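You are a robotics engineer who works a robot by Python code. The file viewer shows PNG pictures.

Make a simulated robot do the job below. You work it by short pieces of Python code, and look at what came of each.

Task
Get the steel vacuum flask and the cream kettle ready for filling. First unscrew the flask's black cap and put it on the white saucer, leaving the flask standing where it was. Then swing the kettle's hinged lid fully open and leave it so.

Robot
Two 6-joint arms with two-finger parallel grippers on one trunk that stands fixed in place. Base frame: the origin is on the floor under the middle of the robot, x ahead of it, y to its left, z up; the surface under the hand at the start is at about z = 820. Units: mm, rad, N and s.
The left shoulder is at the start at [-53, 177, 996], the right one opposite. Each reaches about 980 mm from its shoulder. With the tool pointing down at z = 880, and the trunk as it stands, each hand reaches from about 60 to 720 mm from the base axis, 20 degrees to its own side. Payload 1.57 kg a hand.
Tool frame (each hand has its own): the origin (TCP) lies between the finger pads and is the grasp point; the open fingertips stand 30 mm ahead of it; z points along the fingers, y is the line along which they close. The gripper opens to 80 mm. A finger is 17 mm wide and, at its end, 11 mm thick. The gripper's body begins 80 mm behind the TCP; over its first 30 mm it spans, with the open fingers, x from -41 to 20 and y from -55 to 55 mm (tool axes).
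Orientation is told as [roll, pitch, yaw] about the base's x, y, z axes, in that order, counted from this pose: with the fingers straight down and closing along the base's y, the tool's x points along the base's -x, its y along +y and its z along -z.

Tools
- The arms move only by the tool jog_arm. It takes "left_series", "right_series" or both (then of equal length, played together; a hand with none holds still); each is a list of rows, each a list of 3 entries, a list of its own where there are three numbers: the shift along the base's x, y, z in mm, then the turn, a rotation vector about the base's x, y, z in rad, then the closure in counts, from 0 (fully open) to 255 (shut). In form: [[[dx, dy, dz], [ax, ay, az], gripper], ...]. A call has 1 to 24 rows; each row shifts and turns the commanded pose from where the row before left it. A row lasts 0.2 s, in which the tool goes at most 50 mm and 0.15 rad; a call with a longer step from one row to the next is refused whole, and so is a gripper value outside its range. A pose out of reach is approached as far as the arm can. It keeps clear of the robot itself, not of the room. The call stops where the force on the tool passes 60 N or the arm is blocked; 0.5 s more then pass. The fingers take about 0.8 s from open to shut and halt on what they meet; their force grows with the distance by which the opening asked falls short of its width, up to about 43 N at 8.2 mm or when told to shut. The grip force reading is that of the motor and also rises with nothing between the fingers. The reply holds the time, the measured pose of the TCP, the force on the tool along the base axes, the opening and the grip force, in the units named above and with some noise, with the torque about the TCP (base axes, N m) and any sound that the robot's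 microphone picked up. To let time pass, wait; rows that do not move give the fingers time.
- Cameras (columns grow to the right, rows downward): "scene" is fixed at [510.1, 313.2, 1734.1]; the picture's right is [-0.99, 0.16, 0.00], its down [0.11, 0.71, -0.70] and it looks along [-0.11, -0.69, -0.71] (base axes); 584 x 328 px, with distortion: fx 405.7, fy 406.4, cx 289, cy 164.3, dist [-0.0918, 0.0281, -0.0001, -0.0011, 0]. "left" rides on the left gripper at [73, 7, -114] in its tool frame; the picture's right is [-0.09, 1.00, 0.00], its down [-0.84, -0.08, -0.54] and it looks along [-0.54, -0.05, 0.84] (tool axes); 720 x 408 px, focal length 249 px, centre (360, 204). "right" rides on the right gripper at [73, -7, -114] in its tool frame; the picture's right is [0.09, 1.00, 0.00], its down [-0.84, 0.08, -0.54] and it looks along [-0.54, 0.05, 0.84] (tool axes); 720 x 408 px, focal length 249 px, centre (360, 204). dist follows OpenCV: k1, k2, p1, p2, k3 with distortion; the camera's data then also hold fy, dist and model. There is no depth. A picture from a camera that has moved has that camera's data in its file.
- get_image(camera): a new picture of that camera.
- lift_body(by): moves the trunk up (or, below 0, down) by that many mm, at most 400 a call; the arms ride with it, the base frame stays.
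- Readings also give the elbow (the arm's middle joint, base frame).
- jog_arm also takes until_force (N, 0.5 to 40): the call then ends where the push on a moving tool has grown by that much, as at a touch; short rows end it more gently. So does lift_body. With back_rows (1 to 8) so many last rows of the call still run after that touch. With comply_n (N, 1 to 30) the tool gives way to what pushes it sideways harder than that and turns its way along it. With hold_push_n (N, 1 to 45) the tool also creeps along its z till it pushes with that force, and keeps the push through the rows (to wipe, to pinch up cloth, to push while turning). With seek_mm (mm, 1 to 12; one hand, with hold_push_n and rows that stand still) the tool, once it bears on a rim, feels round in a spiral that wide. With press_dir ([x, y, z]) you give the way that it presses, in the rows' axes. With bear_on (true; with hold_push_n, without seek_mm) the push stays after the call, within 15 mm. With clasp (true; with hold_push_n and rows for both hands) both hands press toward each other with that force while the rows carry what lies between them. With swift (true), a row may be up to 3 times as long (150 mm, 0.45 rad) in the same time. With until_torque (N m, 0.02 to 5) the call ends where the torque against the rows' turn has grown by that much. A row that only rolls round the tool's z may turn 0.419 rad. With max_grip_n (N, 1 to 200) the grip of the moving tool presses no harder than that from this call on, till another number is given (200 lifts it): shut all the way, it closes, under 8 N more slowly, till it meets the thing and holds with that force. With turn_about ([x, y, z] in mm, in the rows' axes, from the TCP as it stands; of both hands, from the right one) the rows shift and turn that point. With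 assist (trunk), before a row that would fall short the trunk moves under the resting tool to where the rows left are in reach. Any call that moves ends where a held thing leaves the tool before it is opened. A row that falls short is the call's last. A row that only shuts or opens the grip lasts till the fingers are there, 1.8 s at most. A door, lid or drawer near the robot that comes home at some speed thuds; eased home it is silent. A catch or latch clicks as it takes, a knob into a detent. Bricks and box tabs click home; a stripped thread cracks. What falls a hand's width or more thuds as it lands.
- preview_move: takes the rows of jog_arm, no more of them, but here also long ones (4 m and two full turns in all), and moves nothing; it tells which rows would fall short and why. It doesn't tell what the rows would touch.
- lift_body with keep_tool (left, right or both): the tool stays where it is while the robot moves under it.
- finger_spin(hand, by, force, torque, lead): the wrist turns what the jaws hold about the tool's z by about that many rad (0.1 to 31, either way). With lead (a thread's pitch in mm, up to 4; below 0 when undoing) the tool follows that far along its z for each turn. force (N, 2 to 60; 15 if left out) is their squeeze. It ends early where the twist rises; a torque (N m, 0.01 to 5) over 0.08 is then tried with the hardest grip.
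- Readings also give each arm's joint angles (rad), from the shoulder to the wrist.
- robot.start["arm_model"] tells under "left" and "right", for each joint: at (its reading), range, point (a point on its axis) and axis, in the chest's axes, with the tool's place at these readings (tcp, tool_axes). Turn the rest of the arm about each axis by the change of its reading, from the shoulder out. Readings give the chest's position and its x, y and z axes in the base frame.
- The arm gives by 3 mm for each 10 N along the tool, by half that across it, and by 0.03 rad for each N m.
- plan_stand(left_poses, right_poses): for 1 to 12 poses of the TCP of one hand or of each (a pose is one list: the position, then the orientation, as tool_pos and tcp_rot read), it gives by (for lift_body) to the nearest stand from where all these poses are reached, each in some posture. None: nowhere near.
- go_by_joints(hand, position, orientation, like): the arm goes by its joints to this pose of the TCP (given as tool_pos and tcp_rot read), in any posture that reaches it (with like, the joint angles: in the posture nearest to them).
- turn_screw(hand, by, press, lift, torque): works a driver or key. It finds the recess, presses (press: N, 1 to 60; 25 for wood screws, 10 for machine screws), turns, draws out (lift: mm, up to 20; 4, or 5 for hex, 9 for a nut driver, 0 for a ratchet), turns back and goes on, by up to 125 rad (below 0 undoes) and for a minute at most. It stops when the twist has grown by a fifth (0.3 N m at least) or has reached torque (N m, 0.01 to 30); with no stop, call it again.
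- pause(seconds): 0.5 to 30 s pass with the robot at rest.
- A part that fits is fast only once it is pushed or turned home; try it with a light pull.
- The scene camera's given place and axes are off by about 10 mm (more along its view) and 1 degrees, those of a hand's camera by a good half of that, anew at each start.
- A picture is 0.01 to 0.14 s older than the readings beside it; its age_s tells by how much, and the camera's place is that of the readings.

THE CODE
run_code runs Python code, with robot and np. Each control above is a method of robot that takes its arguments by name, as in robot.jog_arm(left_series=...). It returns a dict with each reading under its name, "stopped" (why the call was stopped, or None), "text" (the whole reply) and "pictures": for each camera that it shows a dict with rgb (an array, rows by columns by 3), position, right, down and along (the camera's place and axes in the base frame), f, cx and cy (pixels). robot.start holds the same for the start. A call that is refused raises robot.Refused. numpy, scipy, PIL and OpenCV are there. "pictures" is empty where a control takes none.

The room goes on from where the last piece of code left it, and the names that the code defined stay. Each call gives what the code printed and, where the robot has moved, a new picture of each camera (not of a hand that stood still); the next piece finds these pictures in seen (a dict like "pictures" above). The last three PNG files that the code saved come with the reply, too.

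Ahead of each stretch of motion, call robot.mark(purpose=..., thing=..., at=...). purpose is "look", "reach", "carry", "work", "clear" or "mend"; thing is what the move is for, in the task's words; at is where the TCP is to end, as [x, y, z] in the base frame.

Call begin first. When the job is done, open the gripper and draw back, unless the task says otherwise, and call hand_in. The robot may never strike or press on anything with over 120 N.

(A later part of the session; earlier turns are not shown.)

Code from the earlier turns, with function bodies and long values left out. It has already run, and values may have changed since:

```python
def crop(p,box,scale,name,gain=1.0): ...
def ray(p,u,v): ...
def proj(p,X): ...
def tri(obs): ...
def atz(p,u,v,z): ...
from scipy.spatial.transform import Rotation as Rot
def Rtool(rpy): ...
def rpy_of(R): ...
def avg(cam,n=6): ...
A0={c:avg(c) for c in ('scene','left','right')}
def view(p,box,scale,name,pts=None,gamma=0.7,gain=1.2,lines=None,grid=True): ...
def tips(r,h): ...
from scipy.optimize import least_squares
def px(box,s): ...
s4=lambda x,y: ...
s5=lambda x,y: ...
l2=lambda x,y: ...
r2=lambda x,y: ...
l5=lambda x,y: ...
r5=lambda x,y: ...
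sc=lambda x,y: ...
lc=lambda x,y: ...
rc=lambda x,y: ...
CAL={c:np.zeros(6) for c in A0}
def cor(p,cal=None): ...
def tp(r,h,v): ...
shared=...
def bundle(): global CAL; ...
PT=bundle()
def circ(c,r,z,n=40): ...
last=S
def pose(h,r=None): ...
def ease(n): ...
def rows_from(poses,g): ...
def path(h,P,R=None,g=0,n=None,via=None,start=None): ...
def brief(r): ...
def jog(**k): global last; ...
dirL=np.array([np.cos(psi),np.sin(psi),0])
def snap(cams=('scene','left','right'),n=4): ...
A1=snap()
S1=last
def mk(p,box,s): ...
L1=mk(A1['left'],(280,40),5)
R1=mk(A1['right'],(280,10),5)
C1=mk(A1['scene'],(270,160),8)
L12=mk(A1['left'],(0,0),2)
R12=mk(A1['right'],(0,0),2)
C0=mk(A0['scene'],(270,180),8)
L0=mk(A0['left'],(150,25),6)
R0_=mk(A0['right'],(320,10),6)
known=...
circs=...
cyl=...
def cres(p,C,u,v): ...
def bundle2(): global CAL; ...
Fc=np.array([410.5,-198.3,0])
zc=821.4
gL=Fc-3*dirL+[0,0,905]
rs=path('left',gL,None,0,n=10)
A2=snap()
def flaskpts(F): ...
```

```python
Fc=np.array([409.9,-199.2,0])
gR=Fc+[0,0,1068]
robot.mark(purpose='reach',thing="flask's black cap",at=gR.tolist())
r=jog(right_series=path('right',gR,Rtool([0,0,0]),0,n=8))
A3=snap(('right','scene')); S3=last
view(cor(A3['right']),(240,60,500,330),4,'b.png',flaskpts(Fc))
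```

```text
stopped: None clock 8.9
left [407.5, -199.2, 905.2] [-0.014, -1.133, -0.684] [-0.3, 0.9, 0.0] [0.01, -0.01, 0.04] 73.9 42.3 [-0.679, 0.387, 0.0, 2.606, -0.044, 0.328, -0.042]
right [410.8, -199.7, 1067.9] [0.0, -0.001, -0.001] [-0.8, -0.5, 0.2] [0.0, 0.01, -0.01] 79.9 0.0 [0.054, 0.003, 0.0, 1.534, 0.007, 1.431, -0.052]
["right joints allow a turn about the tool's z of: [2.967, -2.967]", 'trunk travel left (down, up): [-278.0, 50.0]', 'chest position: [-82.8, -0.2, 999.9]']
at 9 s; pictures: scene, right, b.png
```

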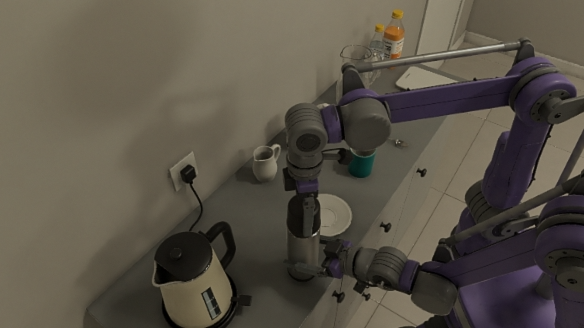

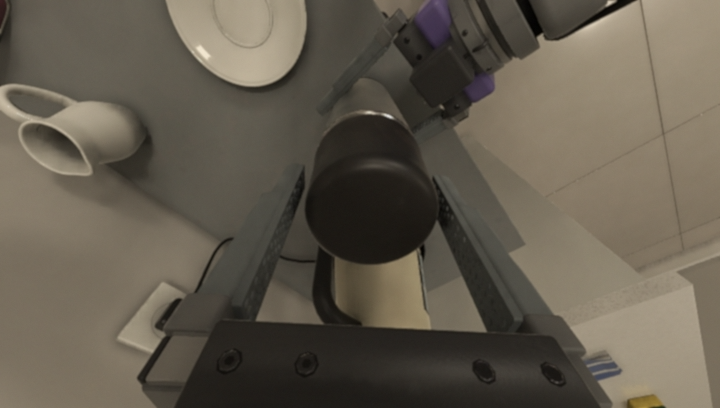

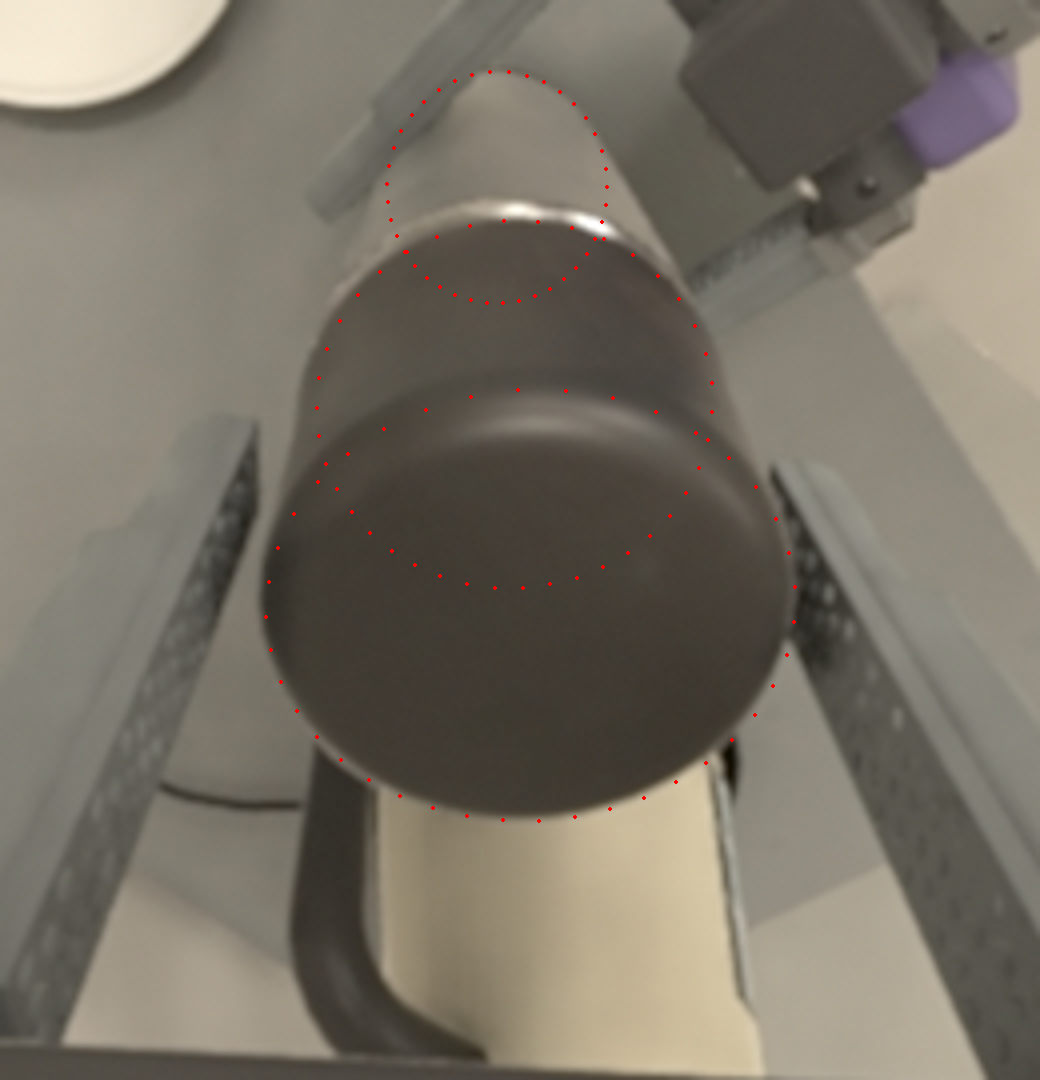

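```python
robot.mark(purpose='work',thing="unscrew the flask's black cap",at=[410,-199,1073])
r=robot.finger_spin(hand='right',by=-12.0,force=35,torque=2.0,lead=-3.0); last=r; brief(r)
```

```text
stopped: it has come off its thread and is still held clock 27.4
left [407.4, -198.8, 905.2] [-0.014, -1.133, -0.684] [0.0, -0.2, 0.3] [-0.01, -0.06, 0.01] 73.9 43.2 [-0.679, 0.387, 0.0, 2.608, -0.044, 0.328, -0.044]
right [409.5, -199.1, 1078.2] [-0.01, 0.009, 2.618] [0.0, -0.6, -0.1] [-0.05, 0.02, 0.01] 72.7 33.5 [0.054, -0.009, 0.0, 1.508, 0.01, 1.419, -2.674]
['trunk travel left (down, up): [-278.0, 50.0]', 'chest position: [-82.8, -0.2, 999.9]', 'fingers rolled: -8.901', 'strokes: 4', 'stopped: it has come off its thread and is still held']
at 27 s; pictures: scene, right
```

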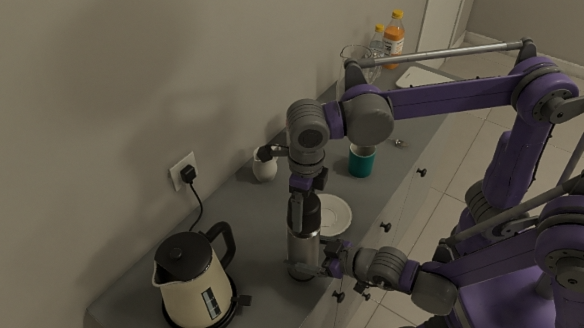

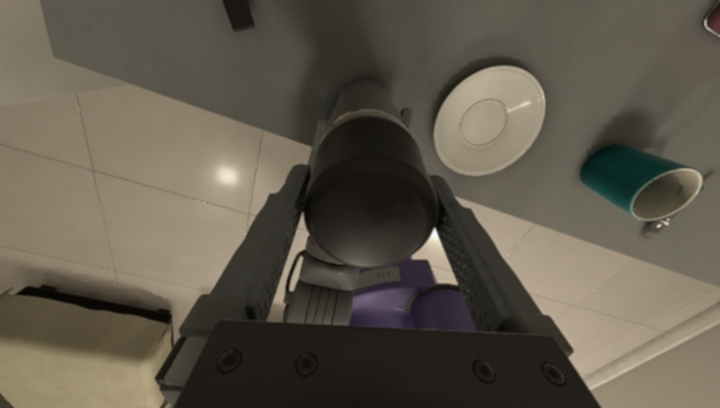

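```python
robot.mark(purpose='carry',thing="flask's black cap, to the white saucer",at=[319.4,-346.3,885])
p,Rr=pose('right')
r=jog(right_series=path('right',p+[0,0,60],None,255,n=12),until_force=8)
A4=snap(('scene','right')); S4=last
view(cor(A4['scene']),(260,140,400,300),7,'a.png',np.r_[circ(Fc,25,1040),circ(Fc,37.5,zc+2)])
view(cor(A4['scene']),(140,205,260,328),9,'b.png',gamma=.55)
```

```text
stopped: None clock 30.5
left [407.4, -198.8, 905.2] [-0.014, -1.133, -0.684] [0.2, -0.6, -0.3] [0.02, -0.07, 0.02] 73.9 42.7 [-0.679, 0.387, 0.0, 2.608, -0.044, 0.328, -0.044]
right [408.1, -199.0, 1137.8] [-0.01, 0.009, 2.618] [-0.2, 0.4, -0.1] [0.0, 0.0, 0.01] 72.4 42.9 [0.056, -0.005, 0.0, 1.318, 0.01, 1.419, -2.676]
["right joints allow a turn about the tool's z of: [5.585, -0.349]", 'trunk travel left (down, up): [-278.0, 50.0]', 'chest position: [-82.8, -0.2, 999.9]']
at 30 s; pictures: scene, right, a.png, b.png
```

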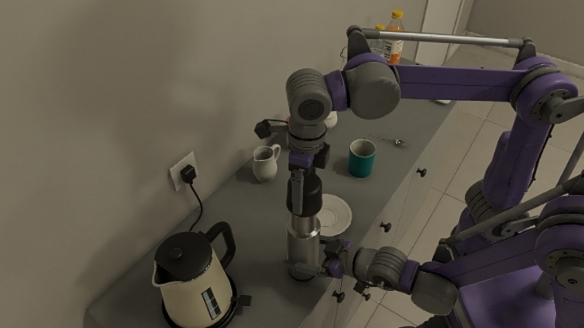

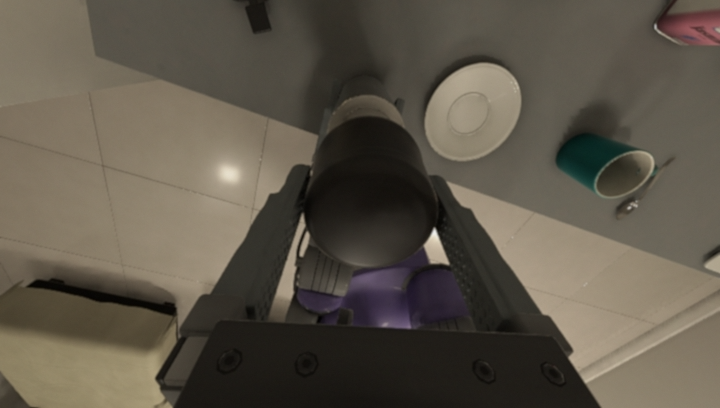

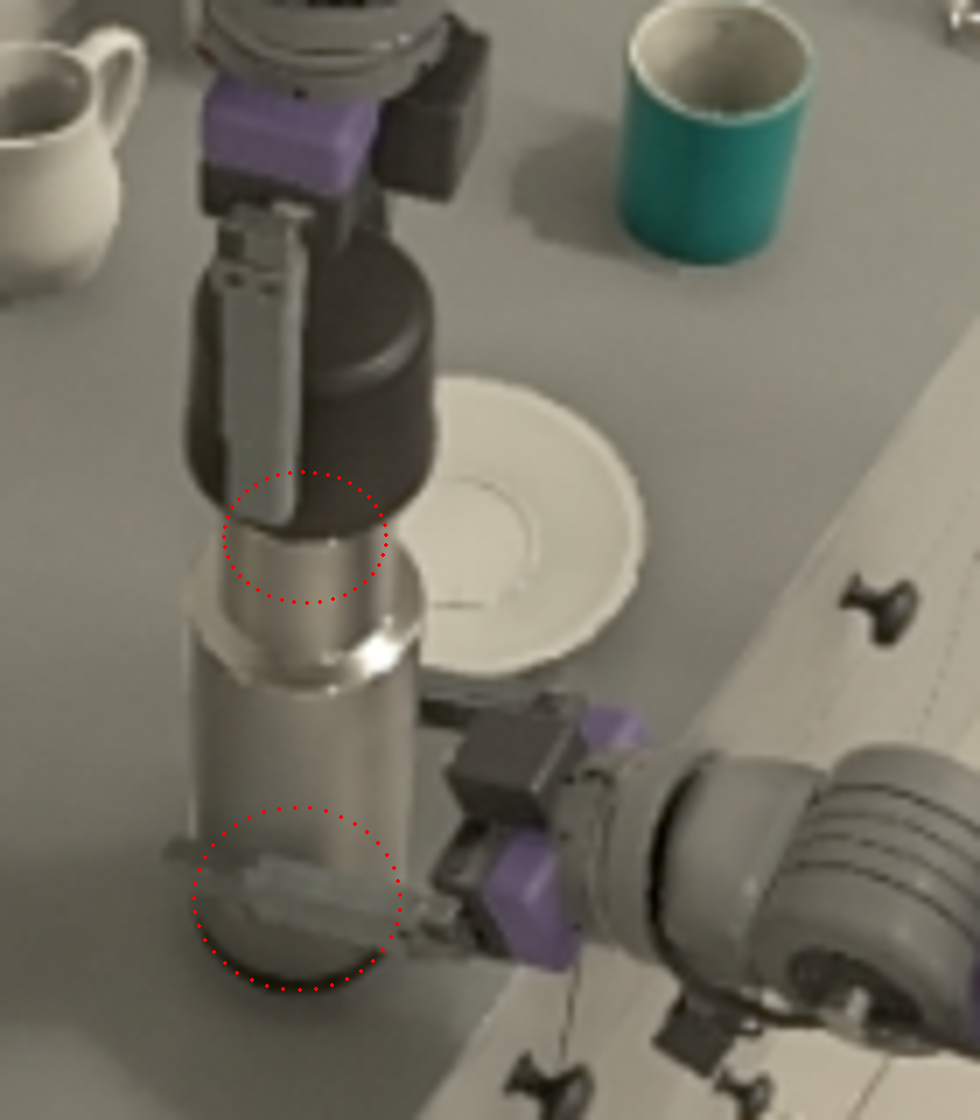

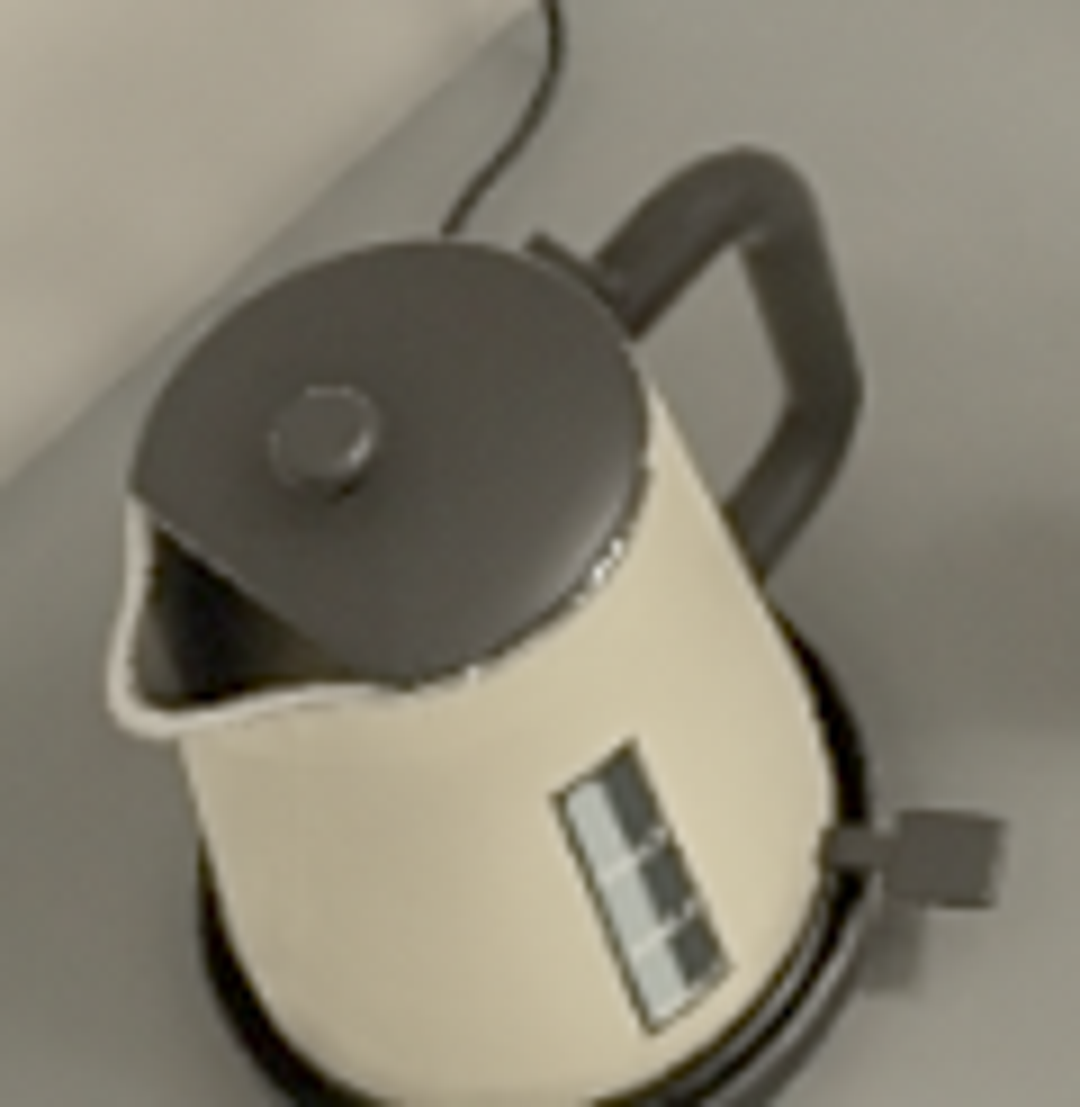

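```python
K4=mk(A4['scene'],(140,205),9)
def ctri(obs): return tri([(cor(p),u,v) for p,u,v in obs])
h1=ctri([K4(532,240),R1(333,1445)]);h2=ctri([K4(640,333),R1(418,1405)])
print(h1,h2)
print('knob',ctri([K4(323,437),lc(677,986),rc(596,1077)]))
print('spout',ctri([K4(125,725),lc(780,1003)]))
lidobs=[K4(430,239),K4(260,285),K4(165,390),K4(131,480),K4(560,277),K4(648,420),K4(610,545),K4(500,655),lc(562,925),lc(665,865),lc(600,995),lc(660,1018),lc(745,895),rc(464,1035),rc(545,1106),rc(500,970),R1(314,1520),R1(520,1393),R1(708,1510),R1(640,1425)]
def fitcirc(obs,x0):
    ob=[(cor(p),u,v) for p,u,v in obs]
    s=least_squares(lambda x:[cres(p,circ(x[:2],x[3],x[2],720),u,v) for p,u,v in ob],x0); return s.x.round(1),s.fun.round(1)
print(fitcirc(lidobs,[660,-160,1035,60]))
d=h2[0]-h1[0];print(np.degrees(np.arctan2(d[1],d[0])))
```

```text
(array([ 634.6, -201.8, 1033.3]), [0.1, 0.1]) (array([ 612.7, -177.2, 1031.6]), [4.2, 4.2])
knob (array([ 677.2, -140.2, 1054.7]), [0.4, 0.7, 1.0])
spout (array([ 725.2,  -92.9, 1027.5]), [0.7, 0.7])
(array([ 668.1, -148.3, 1032.2,   58.5]), array([-0.3, -0.6,  0.4,  0.3,  0.1, -0.2,  0.1, -0.6,  0.7,  0.5, -0.3,
       -0.8, -0.1,  0. , -0.3, -2.5,  1.1, -0.1, -0.1,  1. ]))
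131.6768795548645
at 30 s; pictures: none, as the robot has not moved
```

```python
def bez(h,ctrl,R,g,n,rs=(0,1),start=None):
    p0,Ra=start or pose(h); R=Ra if R is None else R; w=Rot.from_matrix(R@Ra.T).as_rotvec()
    C=np.array([p0]+[np.array(c,float) for c in ctrl]); from math import comb
    t=np.linspace(0,1,400); m=len(C)-1
    B=sum(comb(m,i)*((1-t)**(m-i)*t**i)[:,None]*C[i] for i in range(m+1))
    L=np.r_[0,np.cumsum(np.linalg.norm(np.diff(B,axis=0),axis=1))]; L/=L[-1]
    ps=[]
    for s in ease(n):
        k=np.clip((s-rs[0])/(rs[1]-rs[0]),0,1)
        ps.append((np.array([np.interp(s,L,B[:,j]) for j in range(3)]),Rot.from_rotvec(w*k).as_matrix()@Ra))
    return rows_from(ps,g),ps
Sc=np.array([319.4,-346.3,0]); p,_=pose('right')
rs,ps=bez('right',[p+[0,0,60],Sc+[0,0,1200],Sc+[0,0,1080],Sc+[0,0,899]],Rtool([0,0,.768]),255,20)
print(np.array([q[0] for q in ps]).round(0).tolist(),max(np.linalg.norm(r[0]) for r in rs),max(np.linalg.norm(r[1]) for r in rs))
pv=robot.preview_move(right_series=rs);print(pv['text'])
if 'every row is in reach' in pv['text']:
    r=jog(right_series=rs)
    A5=snap(('scene','right')); S5=last; p,_=pose('right')
    view(cor(A5['scene']),(260,140,400,300),7,'a.png',np.r_[circ(Sc,75.6,838.6),circ(p,35.8,p[2]-56)])
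    view(cor(A5['right']),(220,20,520,300),4,'b.png',np.r_[circ(Sc,75.6,838.6),circ(p,35.8,p[2]-56)])
```

```text
[[408.0, -199.0, 1138.0], [408.0, -199.0, 1143.0], [406.0, -203.0, 1152.0], [401.0, -212.0, 1163.0], [391.0, -227.0, 1171.0], [378.0, -249.0, 1173.0], [365.0, -270.0, 1168.0], [354.0, -289.0, 1157.0], [344.0, -306.0, 1141.0], [336.0, -318.0, 1121.0], [330.0, -328.0, 1098.0], [326.0, -335.0, 1074.0], [324.0, -339.0, 1050.0], [322.0, -343.0, 1025.0], [320.0, -344.0, 1000.0], [320.0, -346.0, 974.0], [320.0, -346.0, 949.0], [319.0, -346.0, 929.0], [319.0, -346.0, 914.0], [319.0, -346.0, 904.0], [319.0, -346.0, 899.0]] 25.16226489051125 0.11562994364283603
every row is in reach
stopped: None clock 34.8
left [407.3, -198.7, 905.2] [-0.014, -1.133, -0.684] [-0.3, -0.4, 0.4] [0.05, 0.02, 0.0] 73.9 42.8 [-0.679, 0.387, 0.0, 2.608, -0.044, 0.328, -0.044]
right [319.4, -346.6, 898.4] [0.0, -0.002, 0.768] [0.1, 0.1, -1.3] [-0.01, 0.02, 0.03] 72.3 42.1 [0.45, 0.065, 0.0, 2.133, 0.063, 1.445, -1.222]
["right joints allow a turn about the tool's z of: [4.189, -1.745]", 'trunk travel left (down, up): [-278.0, 50.0]', 'chest position: [-82.8, -0.2, 999.9]']
at 35 s; pictures: scene, right, a.png, b.png
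```

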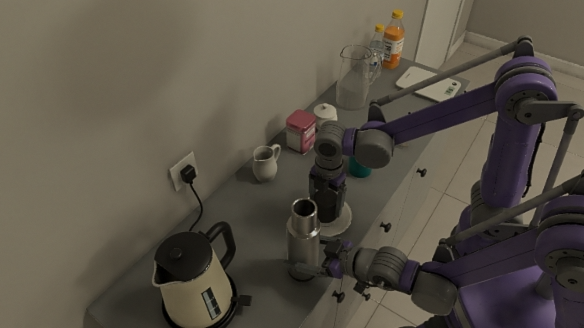

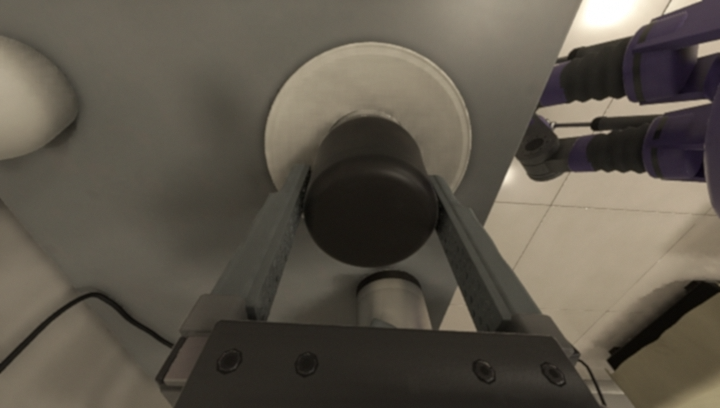

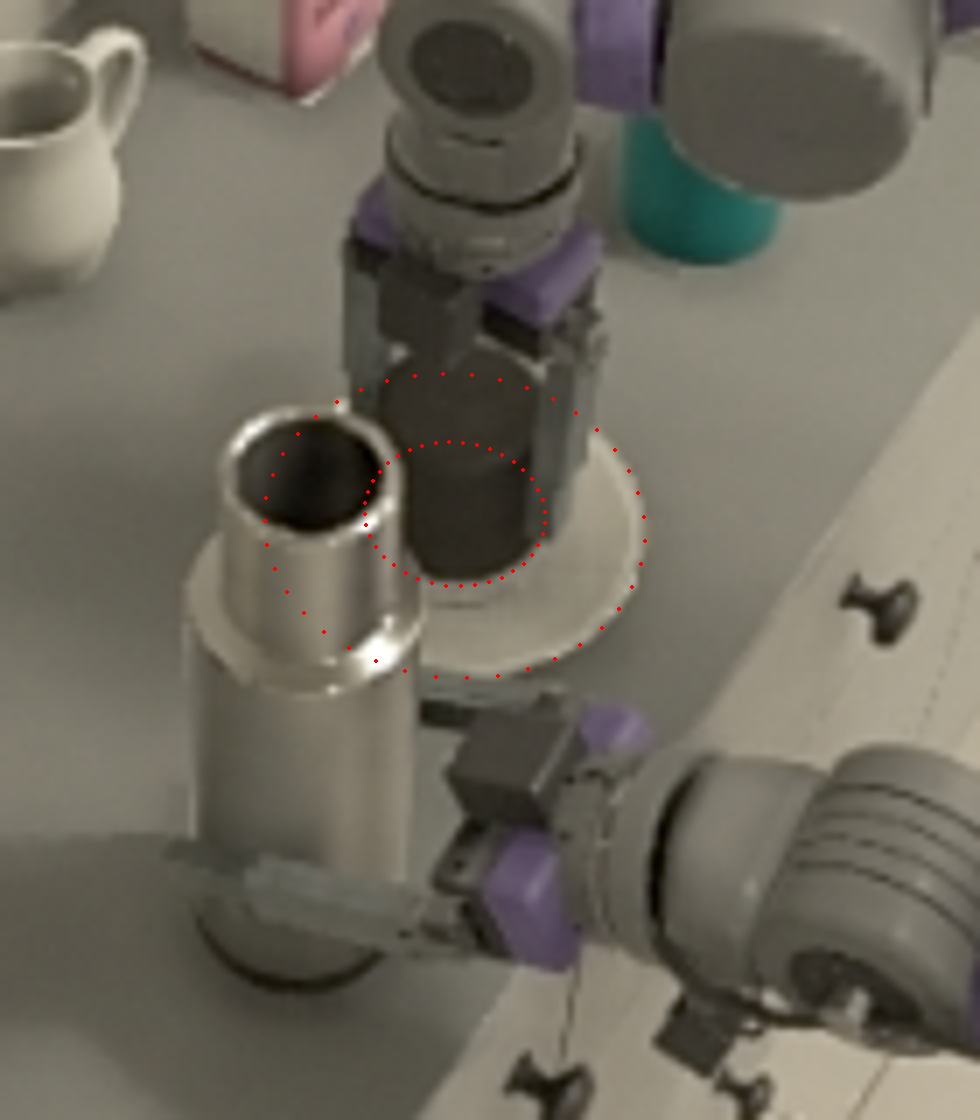

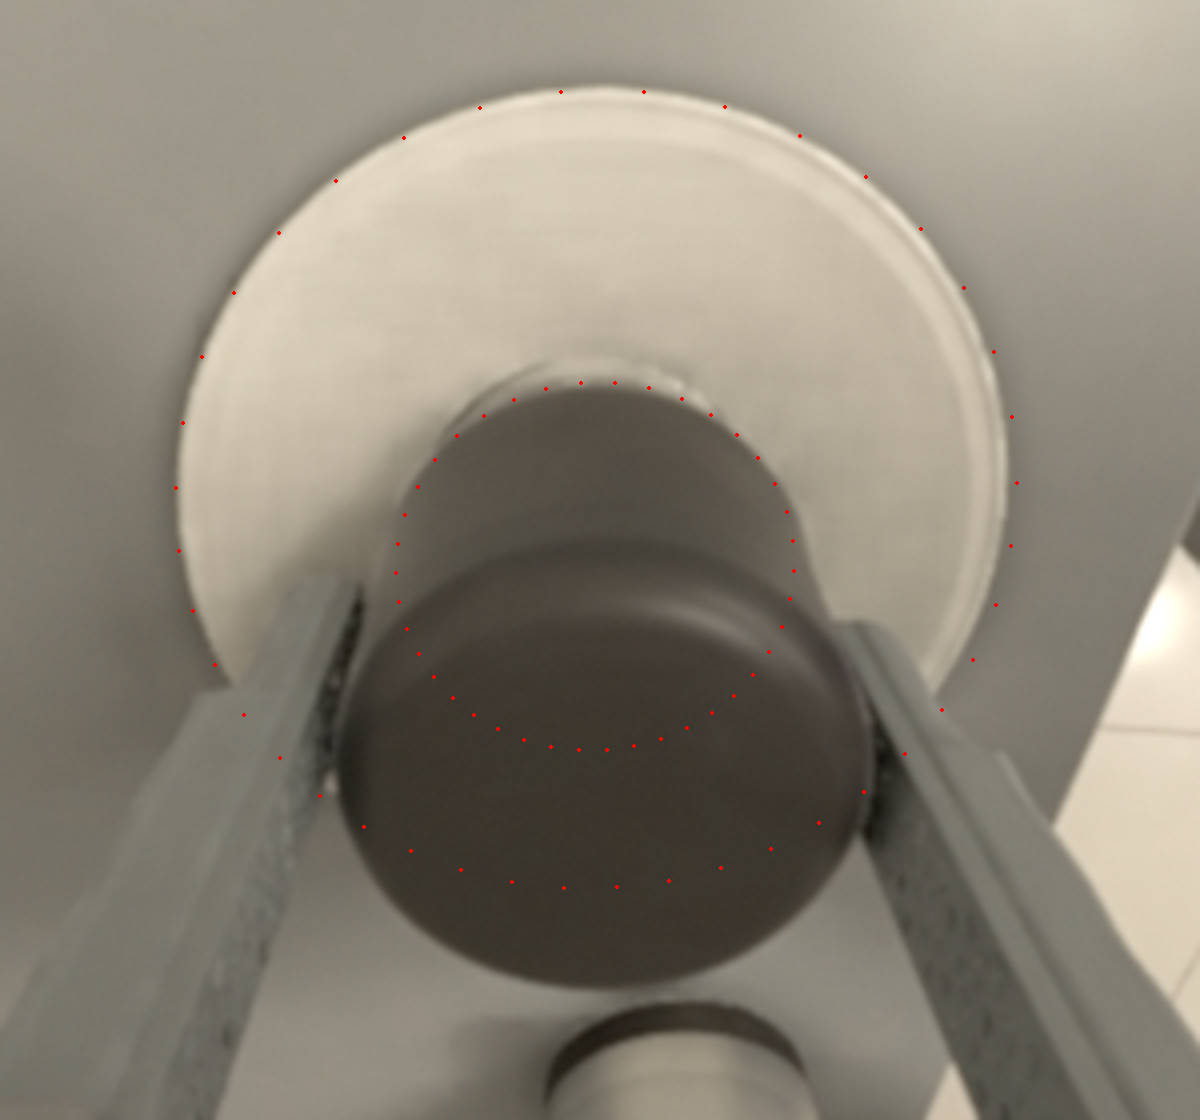

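```python
r=jog(right_series=[[[0,-.3 if i<4 else 0,-2],[0,0,0],255] for i in range(12)],until_force=3)
ang=np.radians(44); u=np.array([np.cos(ang),np.sin(ang),0]); ax=np.cross(u,[0,0,1]); Z=np.array([0,0,1.])
H=np.array([623.4,-191.4,1032]); Kn=np.array([677,-140.3,1050])
def arcpose(th,tilt,past=4):
    k=H+Rot.from_rotvec(ax*np.radians(th)).apply(Kn-H); R=Rot.from_rotvec(ax*np.radians(tilt)).as_matrix()@Rtool([0,0,ang])
    return k-R[:,2]*(30-past),R
for t0 in (0,10,20,30):
    ps=[arcpose(0,t0,-40),arcpose(0,t0)]+[arcpose(th,t0+th*(85-t0)/100) for th in (15,30,45,60,80,100)]
    print(t0,robot.plan_stand(right_poses=[np.r_[p,rpy_of(R)].tolist() for p,R in ps])['text'])
    p,Rr=pose('right')
    print(robot.preview_move(right_series=rows_from([(p,Rr),(p+[0,0,230],Rr)]+ps,0))['text'])
```

```text
stopped: stopped in row 12 (right hand): the force on the tool changed by as much as was asked; the commanded pose now lies on the row's line, as far along as the tool got clock 38.0
left [407.3, -198.7, 905.2] [-0.014, -1.133, -0.684] [-0.6, -0.3, 1.0] [0.07, 0.09, -0.03] 73.9 42.7 [-0.679, 0.387, 0.0, 2.608, -0.044, 0.328, -0.044]
right [319.6, -347.0, 875.6] [0.0, -0.002, 0.768] [-0.7, 0.4, 1.1] [0.01, -0.03, 0.04] 72.3 42.5 [0.449, 0.119, 0.0, 2.215, 0.061, 1.443, -1.222]
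["right joints allow a turn about the tool's z of: [4.189, -1.745]", 'trunk travel left (down, up): [-278.0, 50.0]', 'chest position: [-82.9, -0.1, 999.9]', "stopped in row 12 (right hand): the force on the tool changed by as much as was asked; the commanded pose now lies on the row's line, as far along as the tool got"]
0 by: None
right hand would fall short: row 2, 3, 4 (row 2: the arm is stretched; short by 87.0 mm and 0.0 rad; another posture of the arm reaches the last pose; with assist the robot looks for a place from which the rows are in reach)
10 by: None
right hand would fall short: row 2, 3 (row 2: the arm is stretched; short by 47.0 mm and 0.017 rad; another posture of the arm reaches the last pose; with assist the robot looks for a place from which the rows are in reach)
20 by: None
every row is in reach
30 by: 0.0
every row is in reach
at 38 s; pictures: scene, right
```

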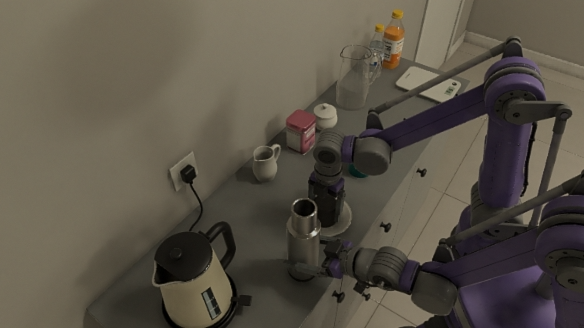

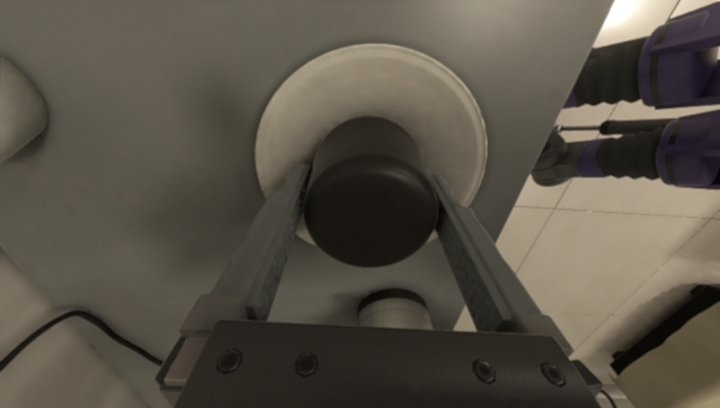

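```python
r=robot.pause(seconds=0.5); last=r; brief(r)
A6=snap(('scene','right','left'))
view(cor(A6['scene']),(260,140,400,300),7,'a.png')
view(cor(A6['left']),(0,0,300,240),4,'b.png')
```

```text
stopped: None clock 38.5
left [407.3, -198.7, 905.2] [-0.014, -1.133, -0.684] [0.4, 0.2, -1.0] [-0.01, -0.07, 0.01] 73.9 42.5 [-0.679, 0.387, 0.0, 2.608, -0.044, 0.328, -0.044]
right [319.6, -347.0, 875.6] [0.0, -0.002, 0.768] [-0.7, 0.7, 1.7] [-0.04, -0.04, -0.01] 72.3 42.7 [0.449, 0.119, 0.0, 2.215, 0.061, 1.443, -1.222]
['trunk travel left (down, up): [-278.0, 50.0]', 'chest position: [-82.9, -0.2, 999.9]']
at 39 s; pictures: scene, a.png, b.png
```

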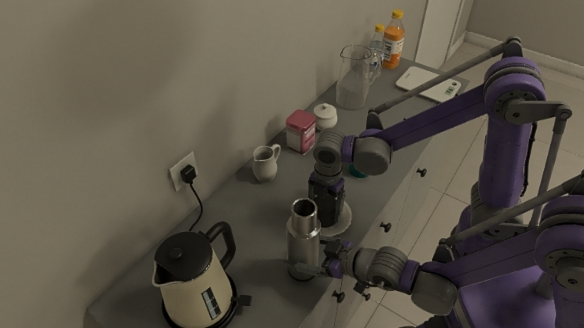

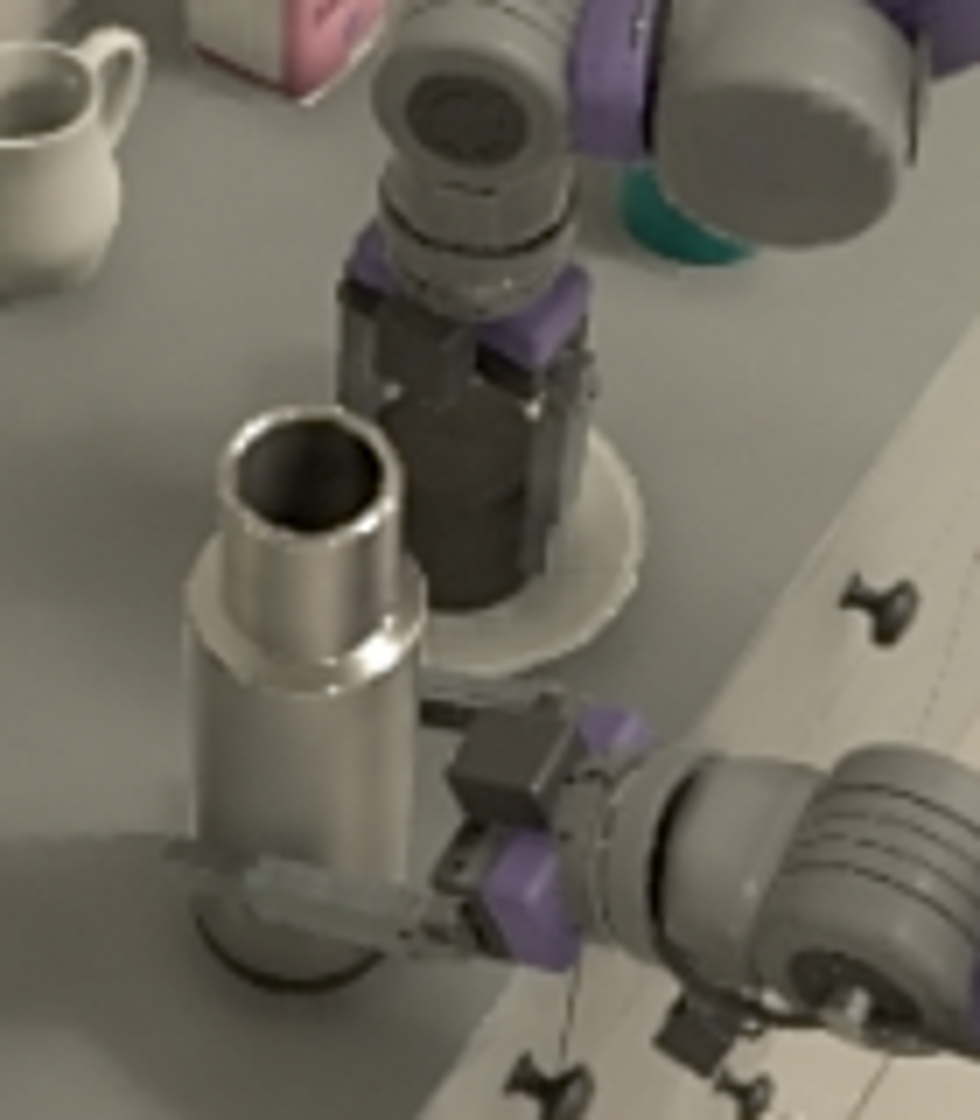

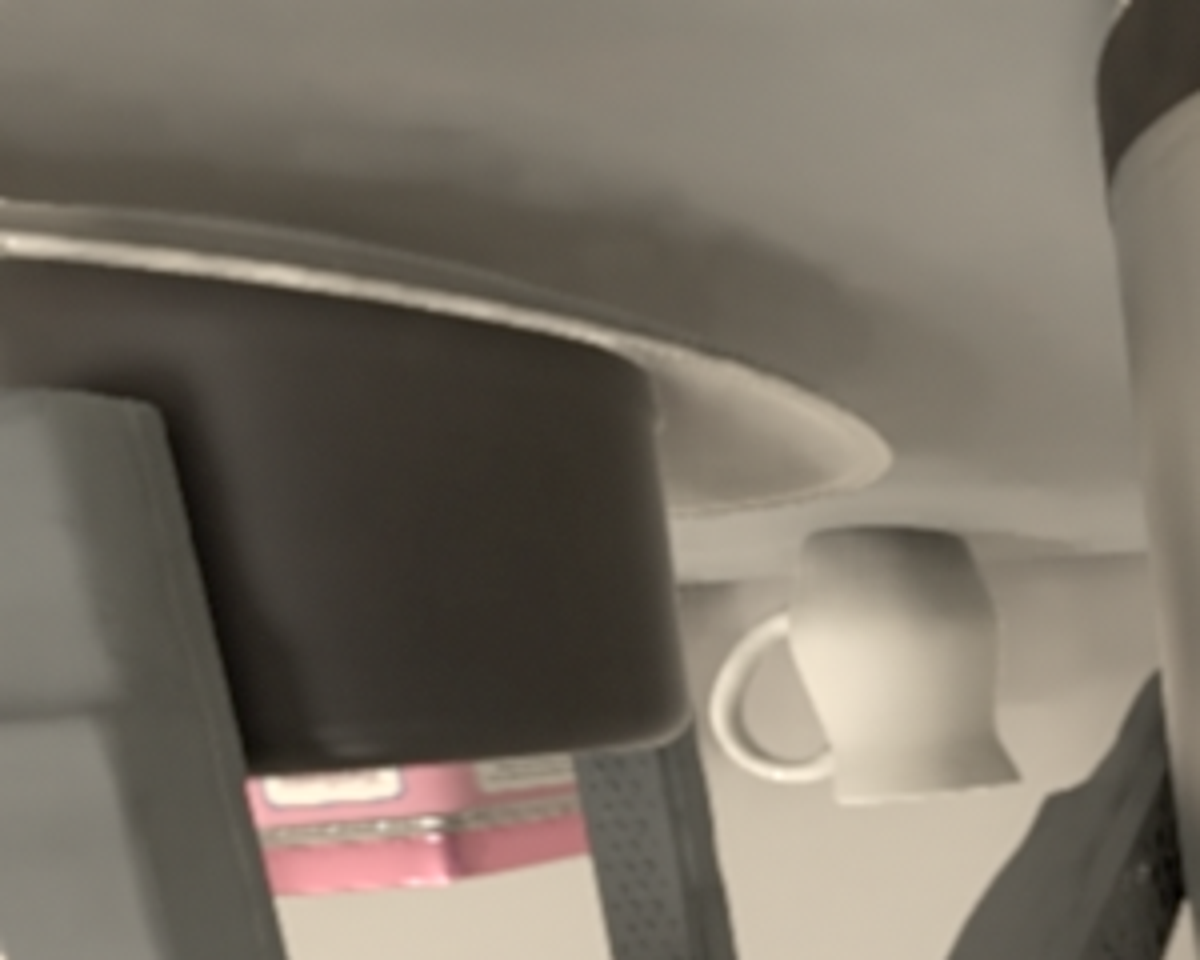

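```python
pl,Rl=pose('left'); back=np.cross(Rl[:,1],Z); back/=np.linalg.norm(back); back*=-np.sign(back@dirL)
pr,Rr=pose('right')
pre,Rpre=arcpose(0,26,-28)
rs2,ps=bez('right',[pr+[0,0,250],pr+[15,0,340],pre-Rpre[:,2]*70-u*50,pre],Rpre,95,20,rs=(.15,.9),start=(pr+[0,0,70],Rr))
print(np.array([q[0] for q in ps]).round(0).tolist(),max(np.linalg.norm(r[0]) for r in rs2))
op=[[[0,0,0],[0,0,0],0]]*2
rl=op+path('left',pl+130*back+[0,0,10],None,0,n=8); rr=op+path('right',pr+[0,0,70],None,0,n=8)
print(robot.preview_move(left_series=rl,right_series=rr)['text'])
print(robot.preview_move(right_series=[[[0,0,70],[0,0,0],0]]+rs2)['text'])
robot.mark(purpose='clear',thing='black cap on the white saucer, and the flask',at=(pr+[0,0,70]).tolist())
r=jog(left_series=rl,right_series=rr)
```

```text
[[320.0, -347.0, 946.0], [320.0, -347.0, 953.0], [320.0, -347.0, 966.0], [320.0, -347.0, 987.0], [322.0, -346.0, 1015.0], [326.0, -345.0, 1049.0], [335.0, -341.0, 1083.0], [350.0, -334.0, 1113.0], [373.0, -323.0, 1136.0], [401.0, -310.0, 1151.0], [431.0, -295.0, 1160.0], [462.0, -279.0, 1163.0], [492.0, -262.0, 1162.0], [522.0, -246.0, 1158.0], [552.0, -229.0, 1152.0], [581.0, -212.0, 1144.0], [609.0, -195.0, 1133.0], [631.0, -180.0, 1123.0], [645.0, -169.0, 1114.0], [655.0, -162.0, 1106.0], [659.0, -158.0, 1102.0]] 34.67796569292923
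every row is in reach
every row is in reach
stopped: None clock 41.5
left [307.9, -113.1, 915.4] [-0.014, -1.133, -0.684] [0.3, -0.3, 0.0] [0.03, 0.0, 0.0] 79.9 0.0 [-0.667, 0.15, 0.0, 2.794, -0.01, 0.328, -0.077]
right [319.1, -347.1, 944.7] [-0.002, -0.002, 0.768] [0.1, -0.1, -0.8] [0.01, -0.04, -0.01] 79.7 0.1 [0.459, -0.021, 0.0, 1.972, 0.063, 1.445, -1.232]
["left joints allow a turn about the tool's z of: [2.967, -3.142]", "right joints allow a turn about the tool's z of: [4.189, -1.745]", 'trunk travel left (down, up): [-278.0, 50.0]', 'chest position: [-82.9, -0.2, 999.9]']
at 42 s; pictures: scene, right, left
```

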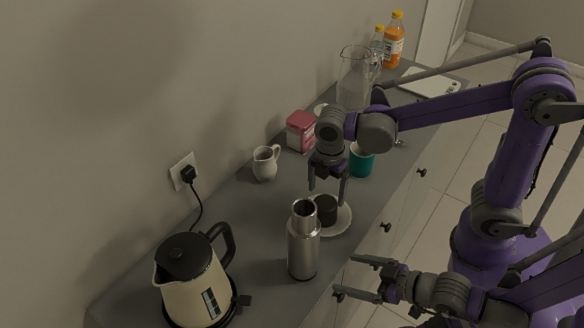

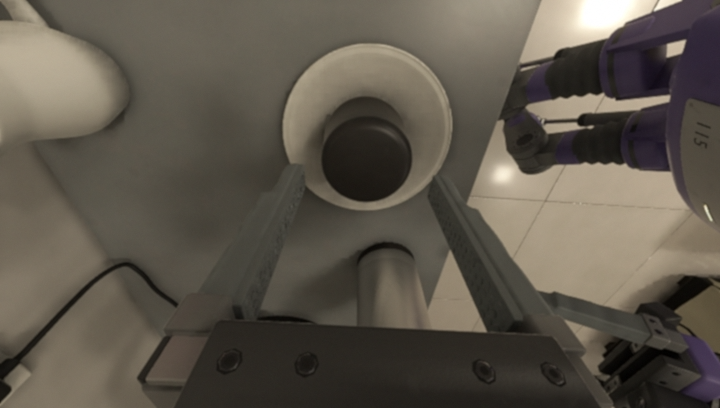

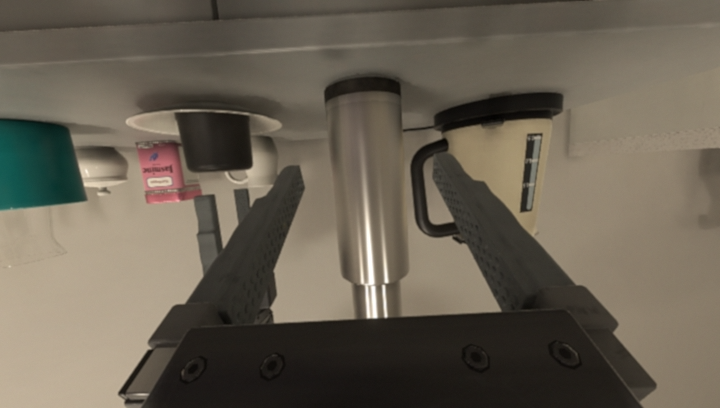

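```python
robot.mark(purpose='reach',thing="knob of the kettle's hinged lid",at=arcpose(0,26)[0].tolist())
rs2,ps=bez('right',[pr+[0,0,250],pr+[15,0,340],pre-Rpre[:,2]*70-u*50,pre],Rpre,95,20,rs=(.15,.9))
for i in range(4): rs2[i][2]=0
r=jog(right_series=rs2)
A7=snap(('scene','right'),6); S7=last
def ketpts(): return np.r_[circ([668.1,-148.3],58.5,1032.2),circ(Kn,11.5,1054,16),[H+ax*s for s in(-16,0,16)]]
view(cor(A7['right']),(230,20,510,260),5,'a.png',ketpts(),gamma=.5)
view(cor(A7['scene']),(140,170,270,310),8,'b.png',np.r_[ketpts(),tips(S7,'right')],gamma=.5)
```

```text
stopped: None clock 45.9
left [307.8, -112.3, 915.3] [-0.014, -1.133, -0.684] [0.1, -0.3, -0.6] [0.0, 0.01, 0.01] 79.9 0.0 [-0.667, 0.152, 0.0, 2.793, -0.012, 0.328, -0.077]
right [659.9, -159.3, 1101.0] [0.004, -0.451, 0.771] [0.7, -1.4, 0.0] [-0.04, -0.04, -0.04] 50.2 0.0 [0.082, 0.627, 0.0, 1.206, 0.38, 1.152, -0.958]
["right joints allow a turn about the tool's z of: [3.84, -1.92]", 'trunk travel left (down, up): [-278.0, 50.0]', 'chest position: [-82.7, -0.2, 999.9]']
at 46 s; pictures: scene, right, a.png, b.png
```

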